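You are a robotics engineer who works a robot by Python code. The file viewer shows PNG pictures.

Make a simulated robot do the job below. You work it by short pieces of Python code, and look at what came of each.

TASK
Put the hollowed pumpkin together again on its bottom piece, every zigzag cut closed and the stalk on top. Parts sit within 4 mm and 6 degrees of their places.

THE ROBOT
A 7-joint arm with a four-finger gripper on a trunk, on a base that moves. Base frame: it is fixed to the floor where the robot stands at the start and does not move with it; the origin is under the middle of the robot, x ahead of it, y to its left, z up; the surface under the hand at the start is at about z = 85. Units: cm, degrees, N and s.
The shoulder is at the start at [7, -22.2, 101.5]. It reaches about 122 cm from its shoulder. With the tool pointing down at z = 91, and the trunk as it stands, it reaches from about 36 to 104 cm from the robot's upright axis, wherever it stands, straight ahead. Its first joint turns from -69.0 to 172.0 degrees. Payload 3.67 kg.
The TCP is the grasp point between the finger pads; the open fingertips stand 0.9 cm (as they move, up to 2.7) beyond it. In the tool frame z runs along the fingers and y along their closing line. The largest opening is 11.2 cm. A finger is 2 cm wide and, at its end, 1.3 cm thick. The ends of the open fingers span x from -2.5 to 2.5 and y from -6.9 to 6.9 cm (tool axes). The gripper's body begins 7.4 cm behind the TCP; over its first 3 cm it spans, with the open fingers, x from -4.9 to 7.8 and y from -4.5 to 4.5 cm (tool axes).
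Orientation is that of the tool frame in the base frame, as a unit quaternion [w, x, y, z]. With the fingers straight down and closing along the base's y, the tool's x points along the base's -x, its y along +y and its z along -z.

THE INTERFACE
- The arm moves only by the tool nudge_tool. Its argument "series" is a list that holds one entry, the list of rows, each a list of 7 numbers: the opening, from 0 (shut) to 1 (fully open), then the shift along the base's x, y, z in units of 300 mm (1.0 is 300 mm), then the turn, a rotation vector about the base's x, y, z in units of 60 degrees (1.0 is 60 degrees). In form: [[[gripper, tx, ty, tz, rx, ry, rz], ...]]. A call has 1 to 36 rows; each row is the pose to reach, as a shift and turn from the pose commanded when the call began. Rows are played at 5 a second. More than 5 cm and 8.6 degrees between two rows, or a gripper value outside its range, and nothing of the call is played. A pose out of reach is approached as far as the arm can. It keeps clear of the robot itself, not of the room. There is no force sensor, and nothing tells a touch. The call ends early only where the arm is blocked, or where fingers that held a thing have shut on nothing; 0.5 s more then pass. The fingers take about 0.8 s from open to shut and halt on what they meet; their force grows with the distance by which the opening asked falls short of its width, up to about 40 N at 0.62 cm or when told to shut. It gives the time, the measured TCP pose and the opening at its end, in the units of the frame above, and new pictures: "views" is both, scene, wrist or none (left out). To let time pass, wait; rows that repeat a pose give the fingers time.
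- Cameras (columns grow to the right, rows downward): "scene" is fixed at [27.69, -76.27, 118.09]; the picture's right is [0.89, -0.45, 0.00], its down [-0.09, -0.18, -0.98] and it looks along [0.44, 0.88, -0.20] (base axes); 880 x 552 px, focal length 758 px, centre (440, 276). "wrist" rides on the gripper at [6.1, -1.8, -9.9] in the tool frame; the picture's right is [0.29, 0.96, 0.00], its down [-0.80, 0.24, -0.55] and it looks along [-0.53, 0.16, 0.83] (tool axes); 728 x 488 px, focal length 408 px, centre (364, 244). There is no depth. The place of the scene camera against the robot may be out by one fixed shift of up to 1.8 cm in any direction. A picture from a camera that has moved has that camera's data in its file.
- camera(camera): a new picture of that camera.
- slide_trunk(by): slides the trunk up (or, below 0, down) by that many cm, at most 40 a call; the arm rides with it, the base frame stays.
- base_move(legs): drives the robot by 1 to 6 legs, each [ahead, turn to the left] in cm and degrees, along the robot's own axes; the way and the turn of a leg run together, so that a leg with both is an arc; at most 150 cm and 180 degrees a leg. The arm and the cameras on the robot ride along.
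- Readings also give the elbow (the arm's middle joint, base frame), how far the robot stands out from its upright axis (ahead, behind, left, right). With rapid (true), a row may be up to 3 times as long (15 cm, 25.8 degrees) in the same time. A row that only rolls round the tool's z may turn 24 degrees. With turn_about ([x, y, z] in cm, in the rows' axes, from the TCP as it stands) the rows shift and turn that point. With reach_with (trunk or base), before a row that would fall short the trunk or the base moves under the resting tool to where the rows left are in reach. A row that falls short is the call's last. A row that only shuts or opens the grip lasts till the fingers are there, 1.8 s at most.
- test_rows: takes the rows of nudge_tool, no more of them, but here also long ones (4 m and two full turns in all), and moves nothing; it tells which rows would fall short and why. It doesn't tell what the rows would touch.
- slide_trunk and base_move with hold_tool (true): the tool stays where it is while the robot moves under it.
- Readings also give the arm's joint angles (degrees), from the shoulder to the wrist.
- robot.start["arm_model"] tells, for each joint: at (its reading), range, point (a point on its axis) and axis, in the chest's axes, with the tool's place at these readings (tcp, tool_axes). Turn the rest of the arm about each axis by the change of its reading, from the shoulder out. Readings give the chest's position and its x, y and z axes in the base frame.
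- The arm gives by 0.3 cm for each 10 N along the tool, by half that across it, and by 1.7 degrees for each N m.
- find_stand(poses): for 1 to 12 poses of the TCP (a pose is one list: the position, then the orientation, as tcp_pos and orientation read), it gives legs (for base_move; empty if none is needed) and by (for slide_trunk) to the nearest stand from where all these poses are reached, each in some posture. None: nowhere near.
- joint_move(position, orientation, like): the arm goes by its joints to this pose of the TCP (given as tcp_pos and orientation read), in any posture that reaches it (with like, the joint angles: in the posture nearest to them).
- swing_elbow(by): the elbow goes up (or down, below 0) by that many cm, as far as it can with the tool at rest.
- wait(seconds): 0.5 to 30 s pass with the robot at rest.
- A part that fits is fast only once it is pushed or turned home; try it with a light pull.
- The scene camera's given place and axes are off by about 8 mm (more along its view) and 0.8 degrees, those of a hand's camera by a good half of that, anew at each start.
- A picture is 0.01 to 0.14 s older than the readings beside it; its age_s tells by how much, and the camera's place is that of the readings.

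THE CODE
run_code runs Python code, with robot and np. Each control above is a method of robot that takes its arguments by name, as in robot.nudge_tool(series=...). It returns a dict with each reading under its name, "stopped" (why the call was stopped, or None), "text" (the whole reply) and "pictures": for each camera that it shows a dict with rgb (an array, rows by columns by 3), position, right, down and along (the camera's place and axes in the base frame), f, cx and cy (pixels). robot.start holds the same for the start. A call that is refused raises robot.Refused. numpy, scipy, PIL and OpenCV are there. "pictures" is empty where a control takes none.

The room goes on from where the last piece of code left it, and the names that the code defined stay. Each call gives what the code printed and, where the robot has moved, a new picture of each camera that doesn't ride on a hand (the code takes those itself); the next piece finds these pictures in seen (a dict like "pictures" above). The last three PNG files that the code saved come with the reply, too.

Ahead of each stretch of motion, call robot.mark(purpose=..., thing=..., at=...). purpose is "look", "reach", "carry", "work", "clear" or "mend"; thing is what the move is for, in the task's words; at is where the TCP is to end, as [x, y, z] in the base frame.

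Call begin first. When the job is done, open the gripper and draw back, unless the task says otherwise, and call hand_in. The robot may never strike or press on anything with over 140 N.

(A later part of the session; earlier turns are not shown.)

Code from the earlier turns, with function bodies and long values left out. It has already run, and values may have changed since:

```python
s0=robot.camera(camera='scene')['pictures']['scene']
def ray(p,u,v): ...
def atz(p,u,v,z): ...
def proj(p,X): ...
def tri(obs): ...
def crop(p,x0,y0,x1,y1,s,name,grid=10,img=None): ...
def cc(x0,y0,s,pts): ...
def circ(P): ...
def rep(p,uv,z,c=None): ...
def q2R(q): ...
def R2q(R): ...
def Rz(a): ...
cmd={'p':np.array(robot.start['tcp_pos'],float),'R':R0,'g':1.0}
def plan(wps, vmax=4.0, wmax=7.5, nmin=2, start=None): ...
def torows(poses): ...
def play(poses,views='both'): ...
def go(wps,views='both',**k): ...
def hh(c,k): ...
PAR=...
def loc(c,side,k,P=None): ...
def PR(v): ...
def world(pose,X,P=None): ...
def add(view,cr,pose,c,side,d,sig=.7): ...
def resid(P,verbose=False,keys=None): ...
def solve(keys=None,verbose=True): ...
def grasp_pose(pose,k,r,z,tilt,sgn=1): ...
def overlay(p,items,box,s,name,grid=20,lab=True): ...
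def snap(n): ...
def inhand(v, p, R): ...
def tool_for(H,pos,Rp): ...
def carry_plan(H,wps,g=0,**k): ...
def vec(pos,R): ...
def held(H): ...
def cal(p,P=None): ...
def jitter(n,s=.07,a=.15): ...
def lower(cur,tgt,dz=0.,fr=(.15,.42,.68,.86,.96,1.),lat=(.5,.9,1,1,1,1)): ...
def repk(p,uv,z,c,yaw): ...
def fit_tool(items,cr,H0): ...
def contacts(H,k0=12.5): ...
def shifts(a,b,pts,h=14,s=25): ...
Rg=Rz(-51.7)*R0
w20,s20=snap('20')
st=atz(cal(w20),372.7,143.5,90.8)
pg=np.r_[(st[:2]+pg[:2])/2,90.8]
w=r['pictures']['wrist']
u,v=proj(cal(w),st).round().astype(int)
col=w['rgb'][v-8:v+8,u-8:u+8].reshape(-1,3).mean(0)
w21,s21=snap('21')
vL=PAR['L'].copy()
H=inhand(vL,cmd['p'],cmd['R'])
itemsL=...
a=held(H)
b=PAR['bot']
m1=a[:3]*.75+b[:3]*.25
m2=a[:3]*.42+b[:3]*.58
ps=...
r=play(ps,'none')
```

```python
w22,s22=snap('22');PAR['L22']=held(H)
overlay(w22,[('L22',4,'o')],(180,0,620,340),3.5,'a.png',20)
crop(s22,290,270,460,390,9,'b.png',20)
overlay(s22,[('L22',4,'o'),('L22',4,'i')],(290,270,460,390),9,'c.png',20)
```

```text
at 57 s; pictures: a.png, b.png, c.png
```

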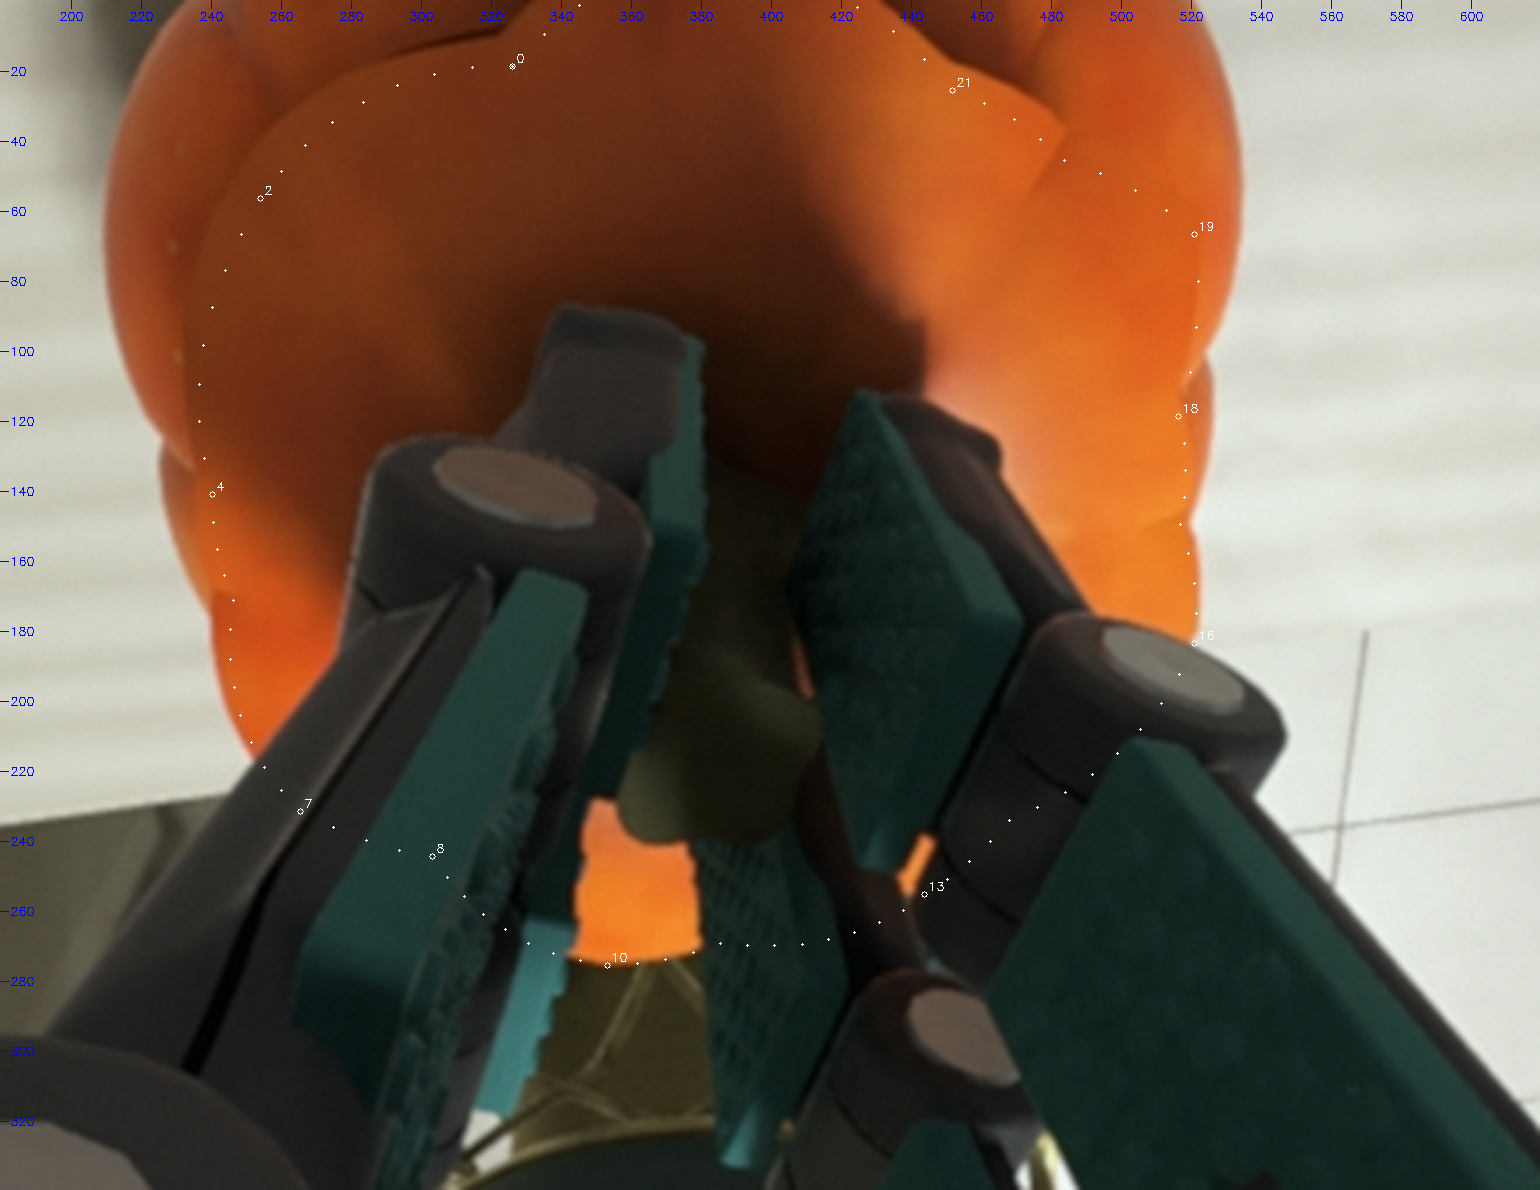

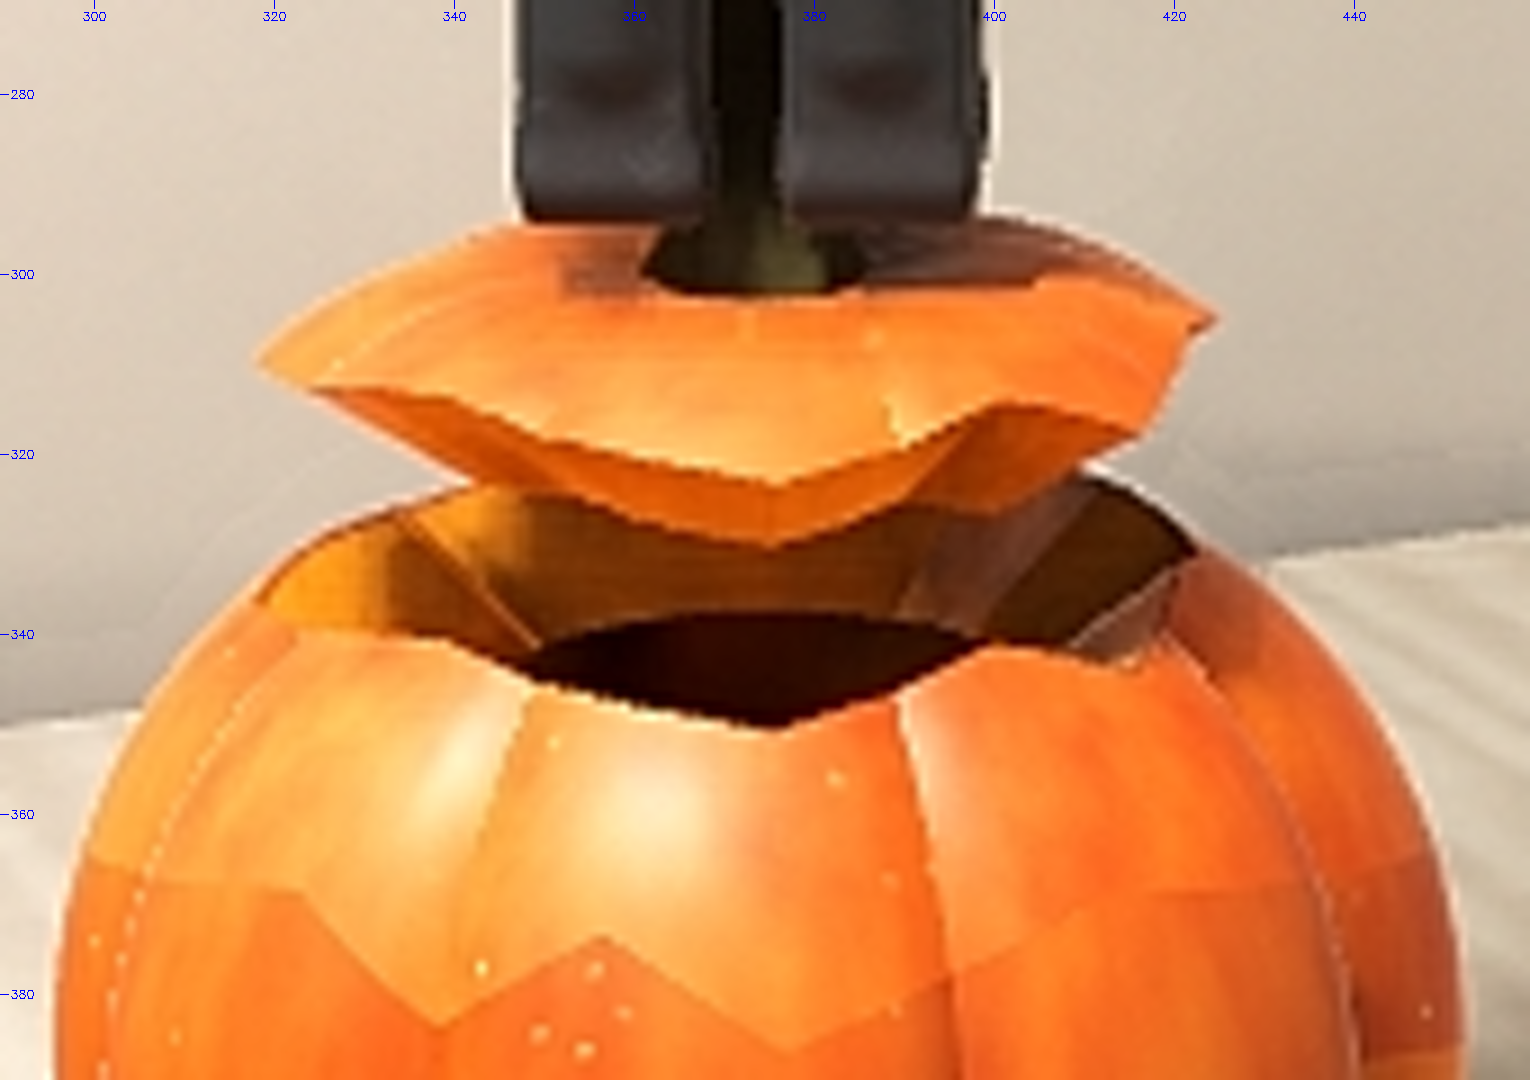

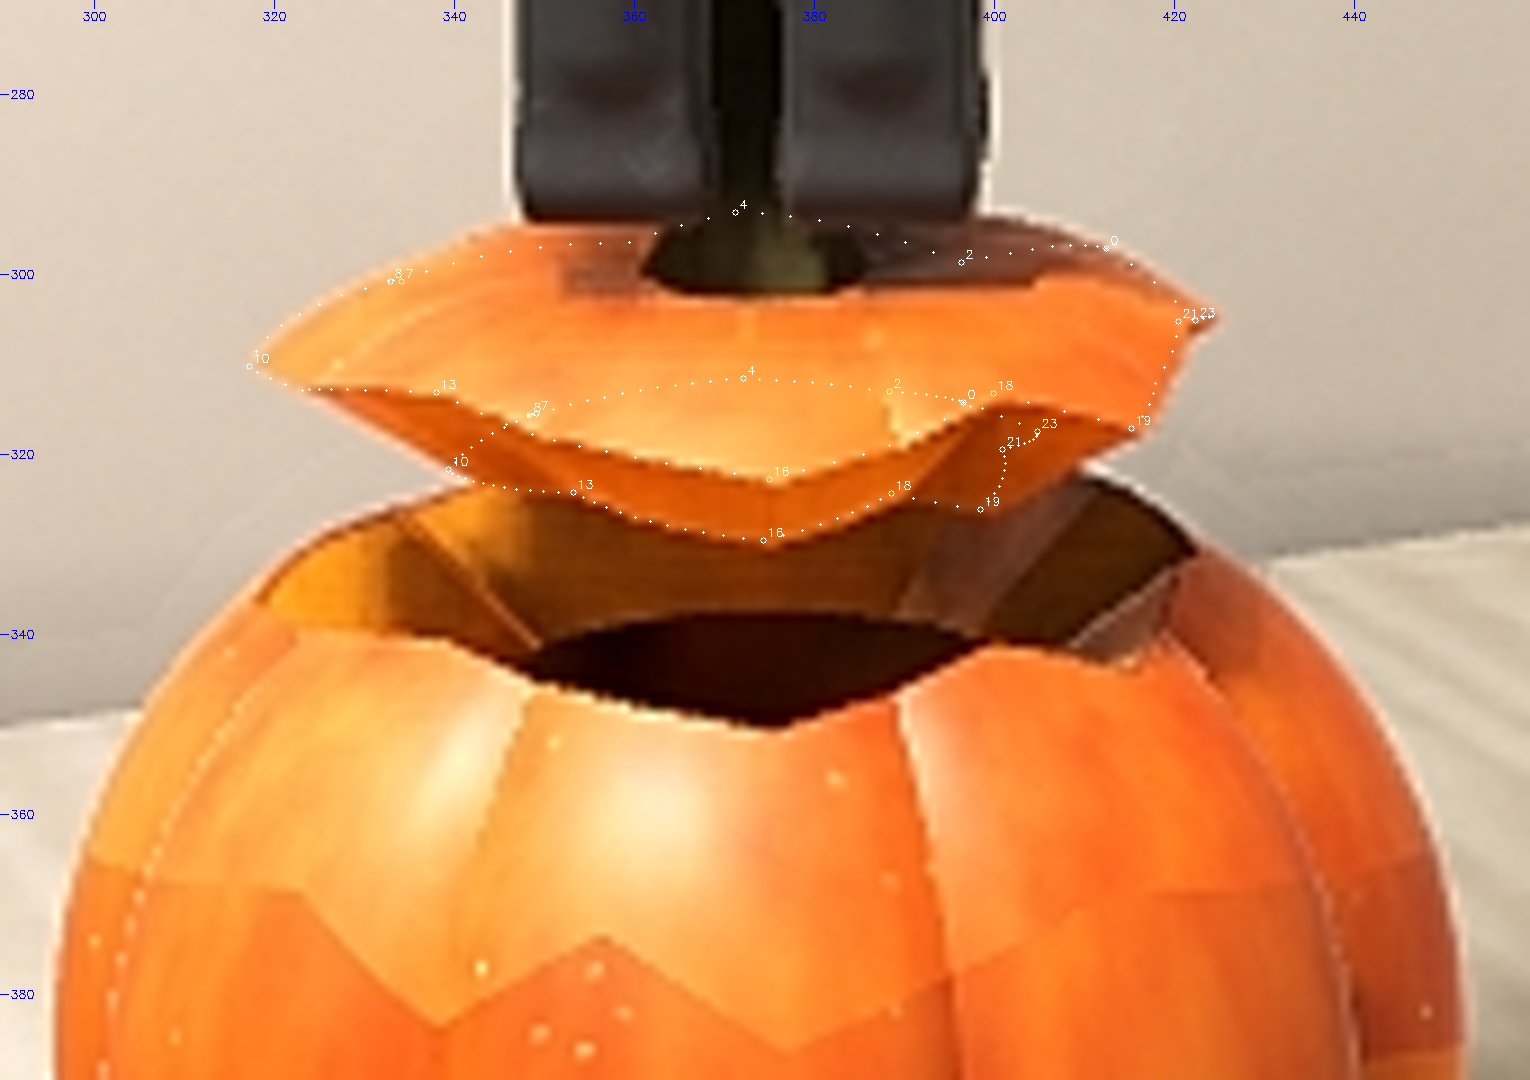

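```python
jitter('w22')
add('w22',(180,0,3.5),'L22',4,'o',{0:(499,37),21:(950,60),20:(1066,128),18:(1184,400),17:(1189,510),5:(214,588),10:(607,964)},1.)
add('s22',(290,270,9),'L22',4,'o',{10:(257,362),13:(445,393),16:(776,484),18:(1002,400),19:(1141,436)},.6)
add('s22',(290,270,9),'L22',4,'i',{16:(770,547),19:(988,515)},.6)
solve(['L22','dw22'],['L22'])
ps=lower(PAR['L22'],PAR['bot'].copy(),-.05)
robot.mark(purpose='carry',thing='top piece with the stalk',at=ps[-1][0].tolist())
r=play(ps,'none')
```

```text
w22 L22 4 o rms 0.89 {}
s22 L22 4 o rms 0.17 {}
s22 L22 4 i rms 0.23 {}
L22 [54.64 -6.2  87.75  0.36  0.54 10.66] +- [0.11 0.14 0.05 0.53 0.47 0.23]
dw22 [-0.11 -0.   -0.26  0.04  0.04 -0.03] +- [0.05 0.07 0.06 0.15 0.14 0.15]
log 26 rows 6 stopped None tcp [54.48, -6.26, 101.9] err [-0.01  0.    0.28] [0.38 0.06 0.37] w 1.41 q [150.6, 29.3, 49.2, 122.2, 134.3, 66.2, 89.2] elbow [32.03, -45.37, 141.03]
at 58 s; pictures: scene
```

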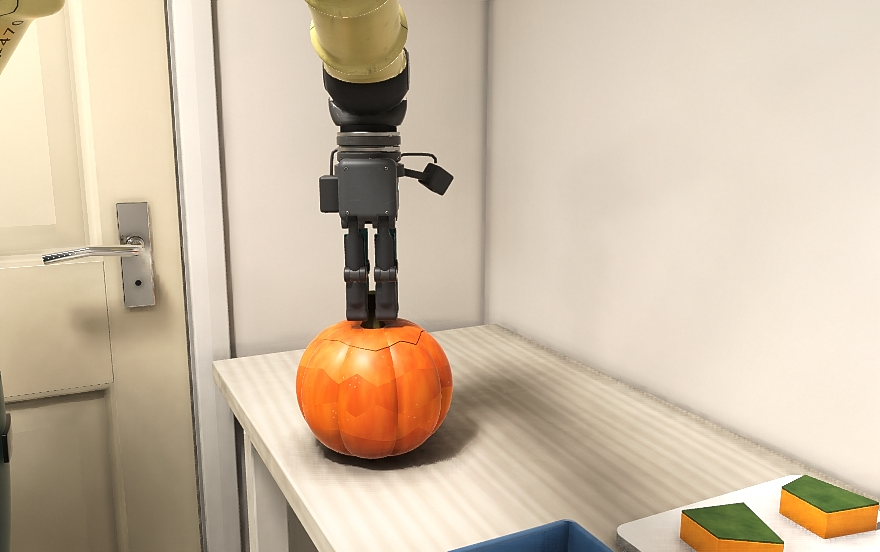

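```python
w23,s23=snap('23')
crop(w23,150,0,620,340,3,'a.png',20)
crop(s23,280,280,470,465,7,'b.png',20);
```

```text
at 58 s; pictures: a.png, b.png
```

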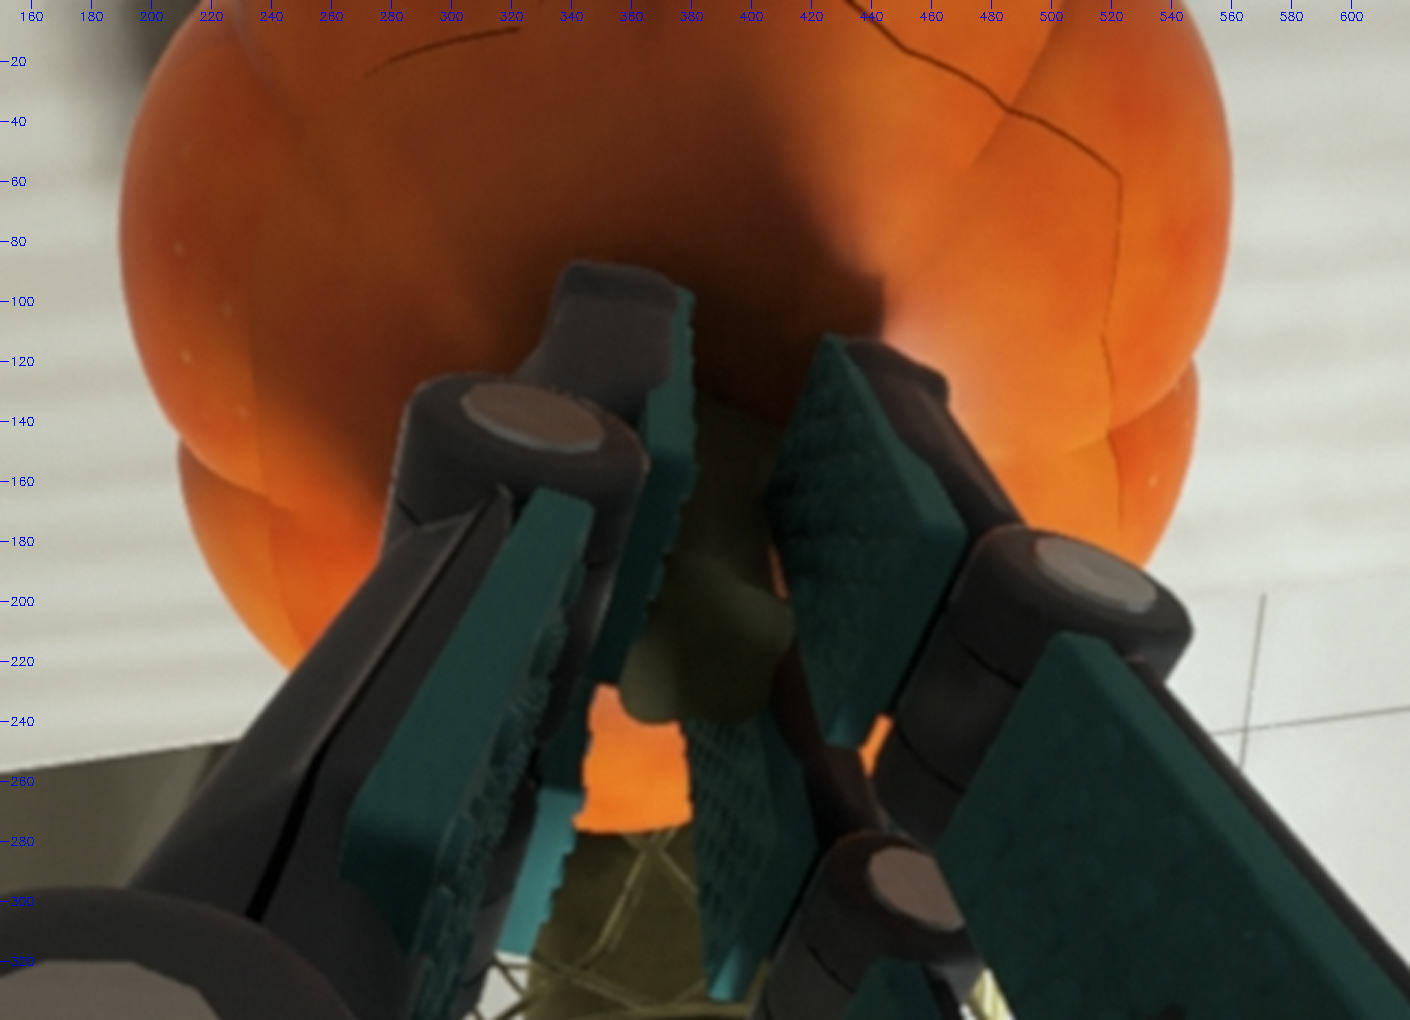

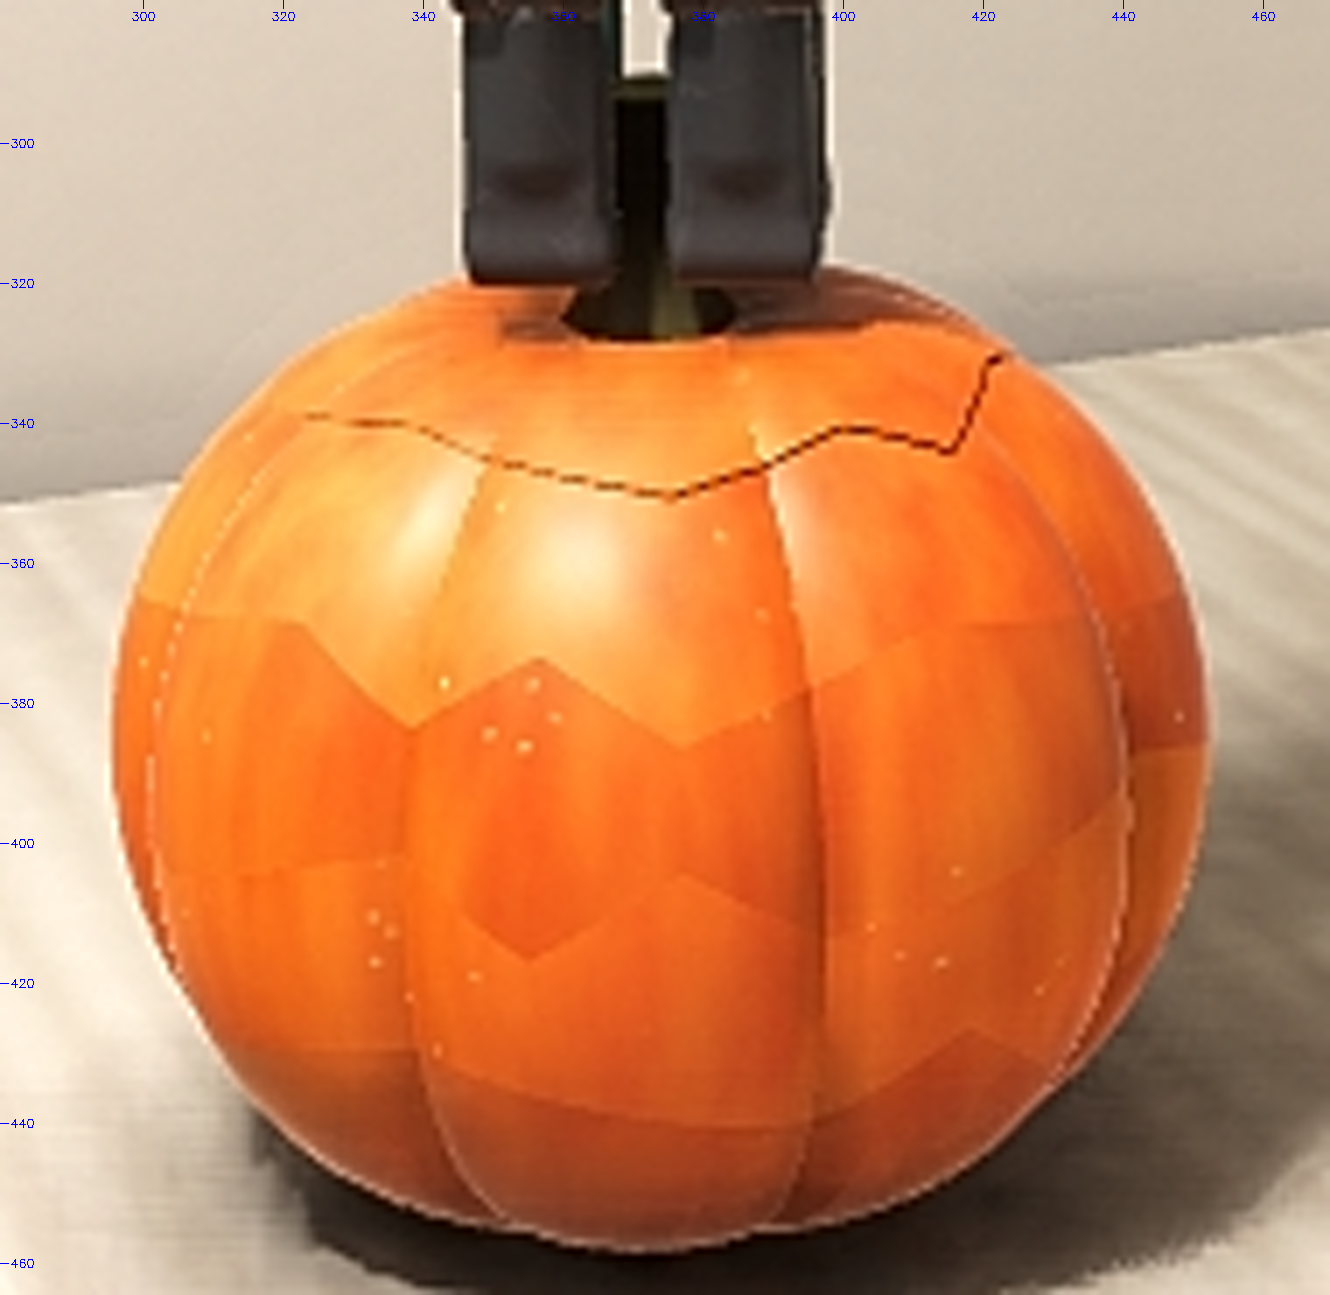

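```python
p0,Rc=cmd['p'].copy(),cmd['R']
robot.mark(purpose='clear',thing='top piece with the stalk',at=(p0+[0,0,14]).tolist())
r=play([(p0,Rc,.36)]+plan([(p0+[0,0,14],Rc,1.)],vmax=3,start=dict(cmd,g=.36)),'none')
```

```text
log 27 rows 7 stopped None tcp [54.63, -6.03, 115.57] err [ 0.14  0.23 -0.05] [ 0.16  0.11 -0.21] w 11.18 q [150.0, 33.3, 62.4, 112.3, 137.7, 84.4, 89.9] elbow [31.12, -48.21, 139.8]
at 61 s; pictures: scene
```

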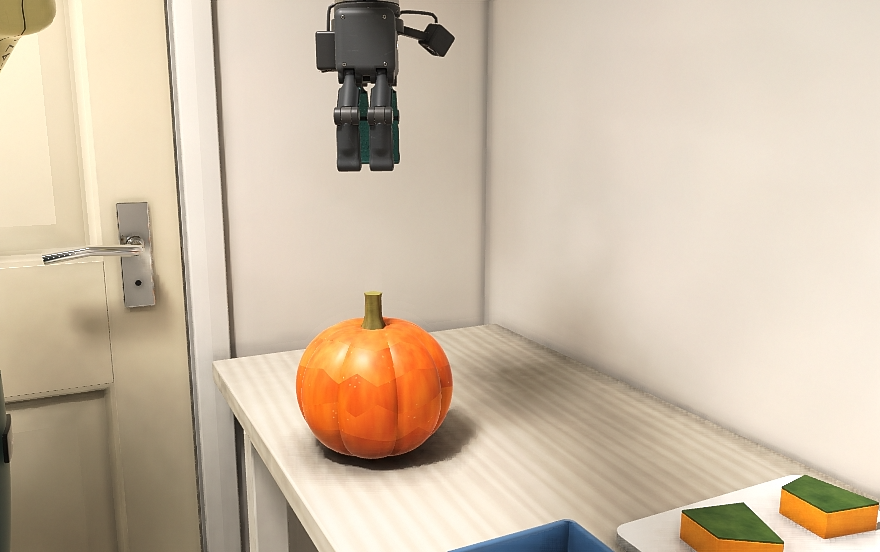

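```python
w24,s24=snap('24')
crop(w24,220,0,520,220,4.5,'a.png',20)
crop(s24,280,280,470,465,7,'b.png',20)
print('sponges, tub',shifts(s0,s24,[(745,505),(806,478),(570,522)],h=10,s=15))
```

```text
sponges, tub [[0 0]
 [0 0]
 [0 0]]
at 61 s; pictures: a.png, b.png
```

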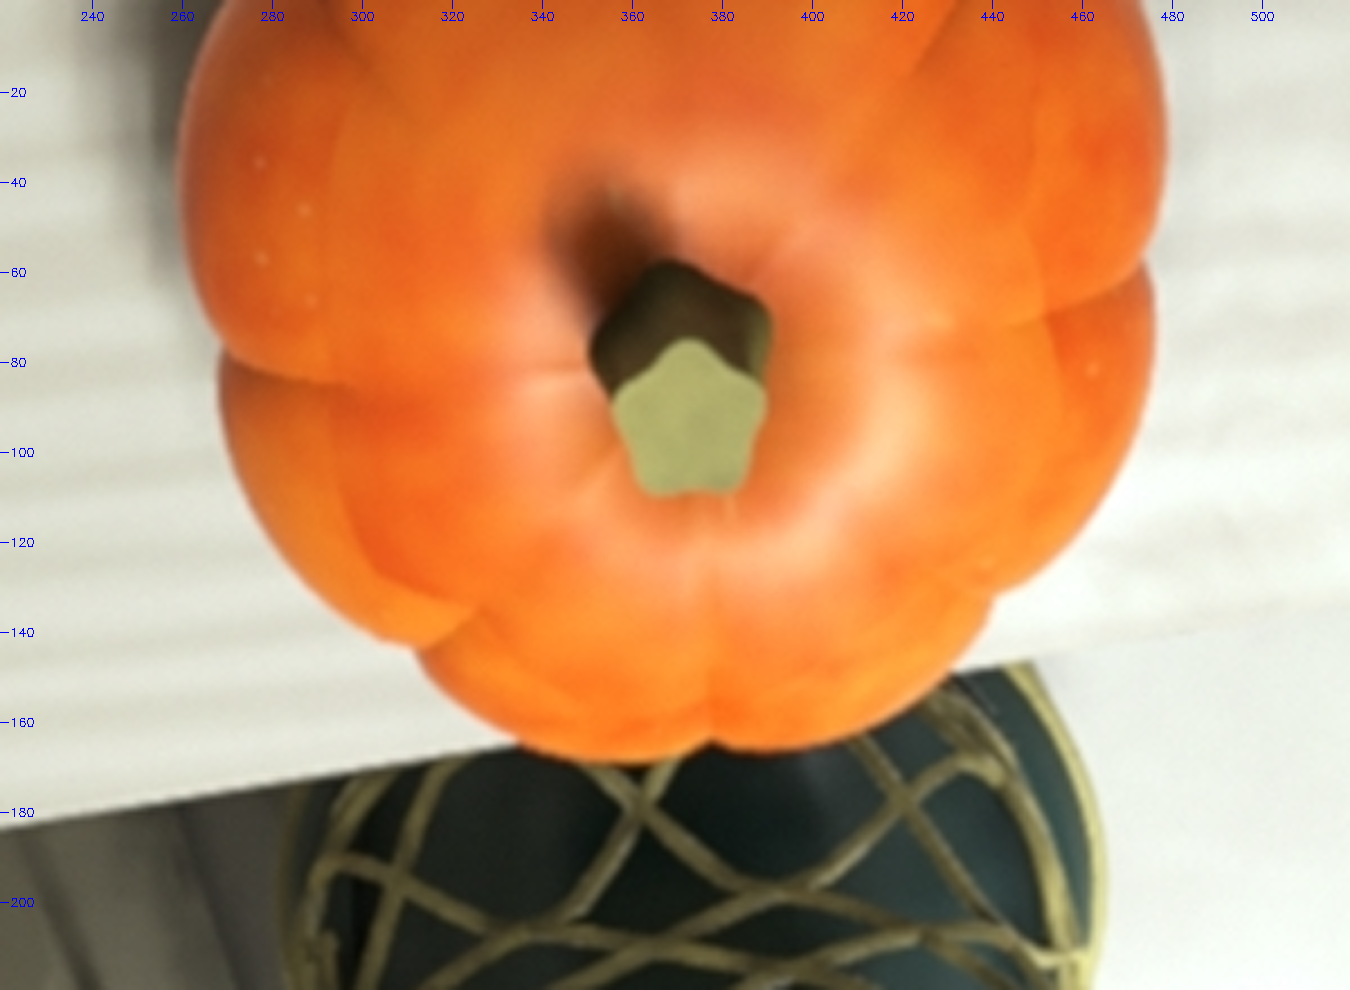

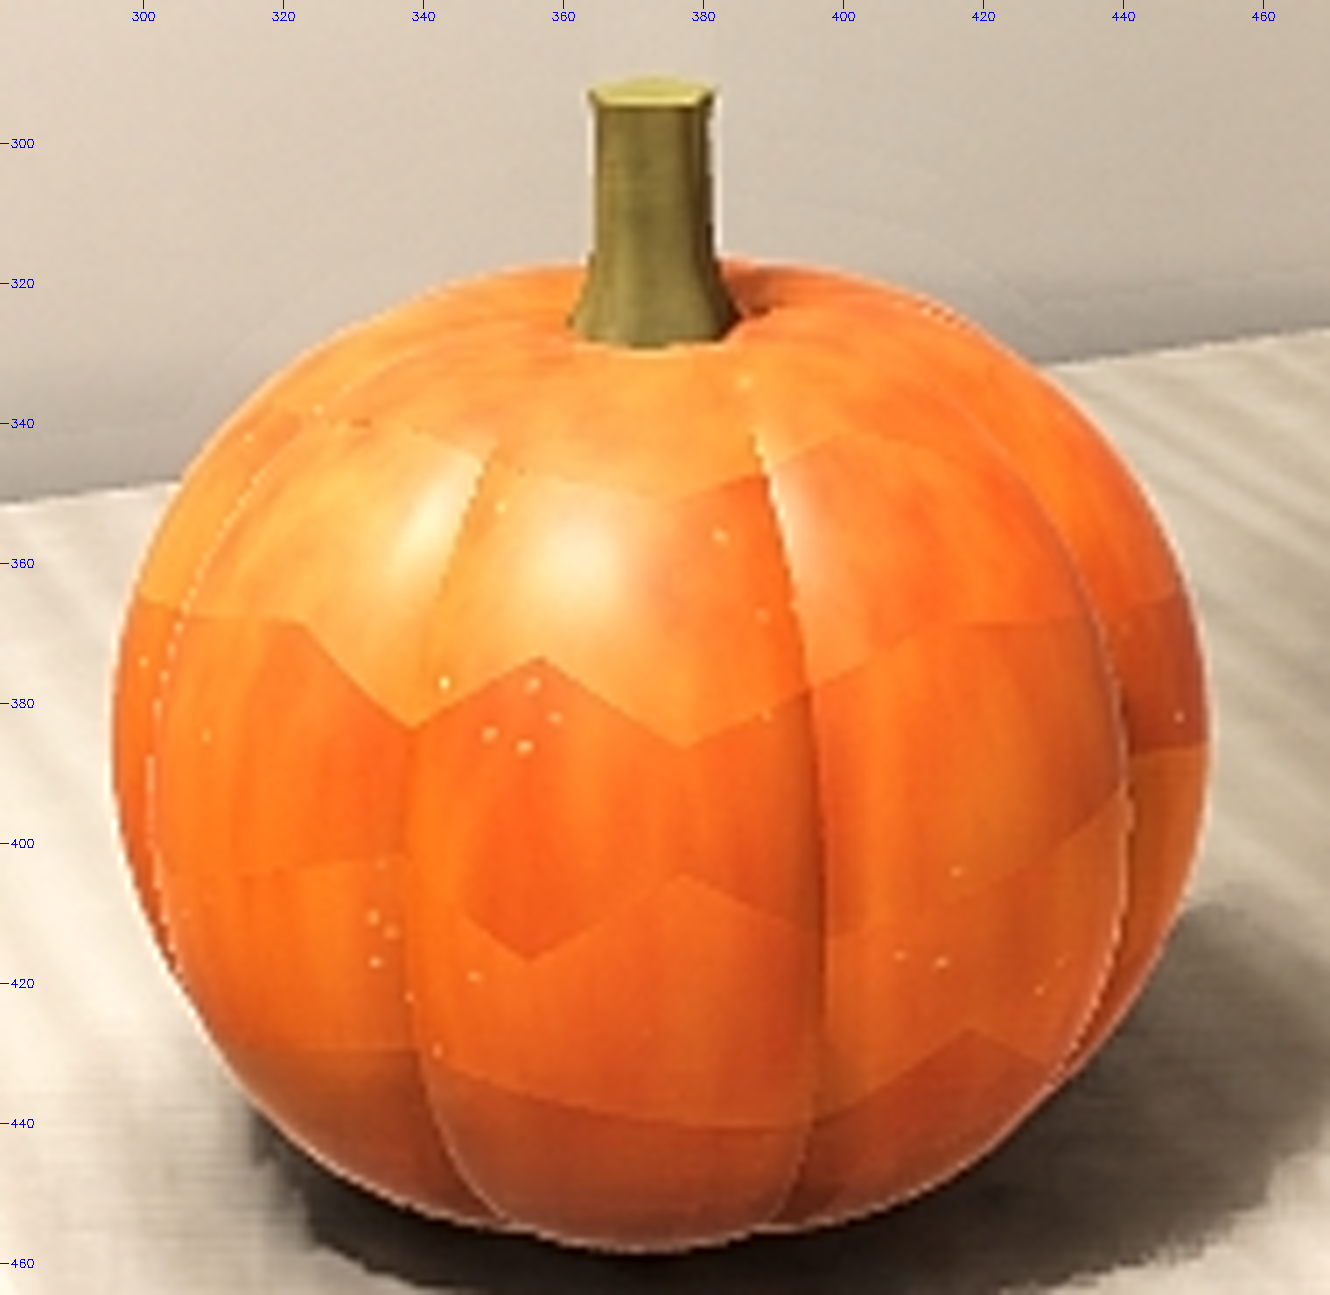

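Request:
hand_in()

```text
Handed in.
```

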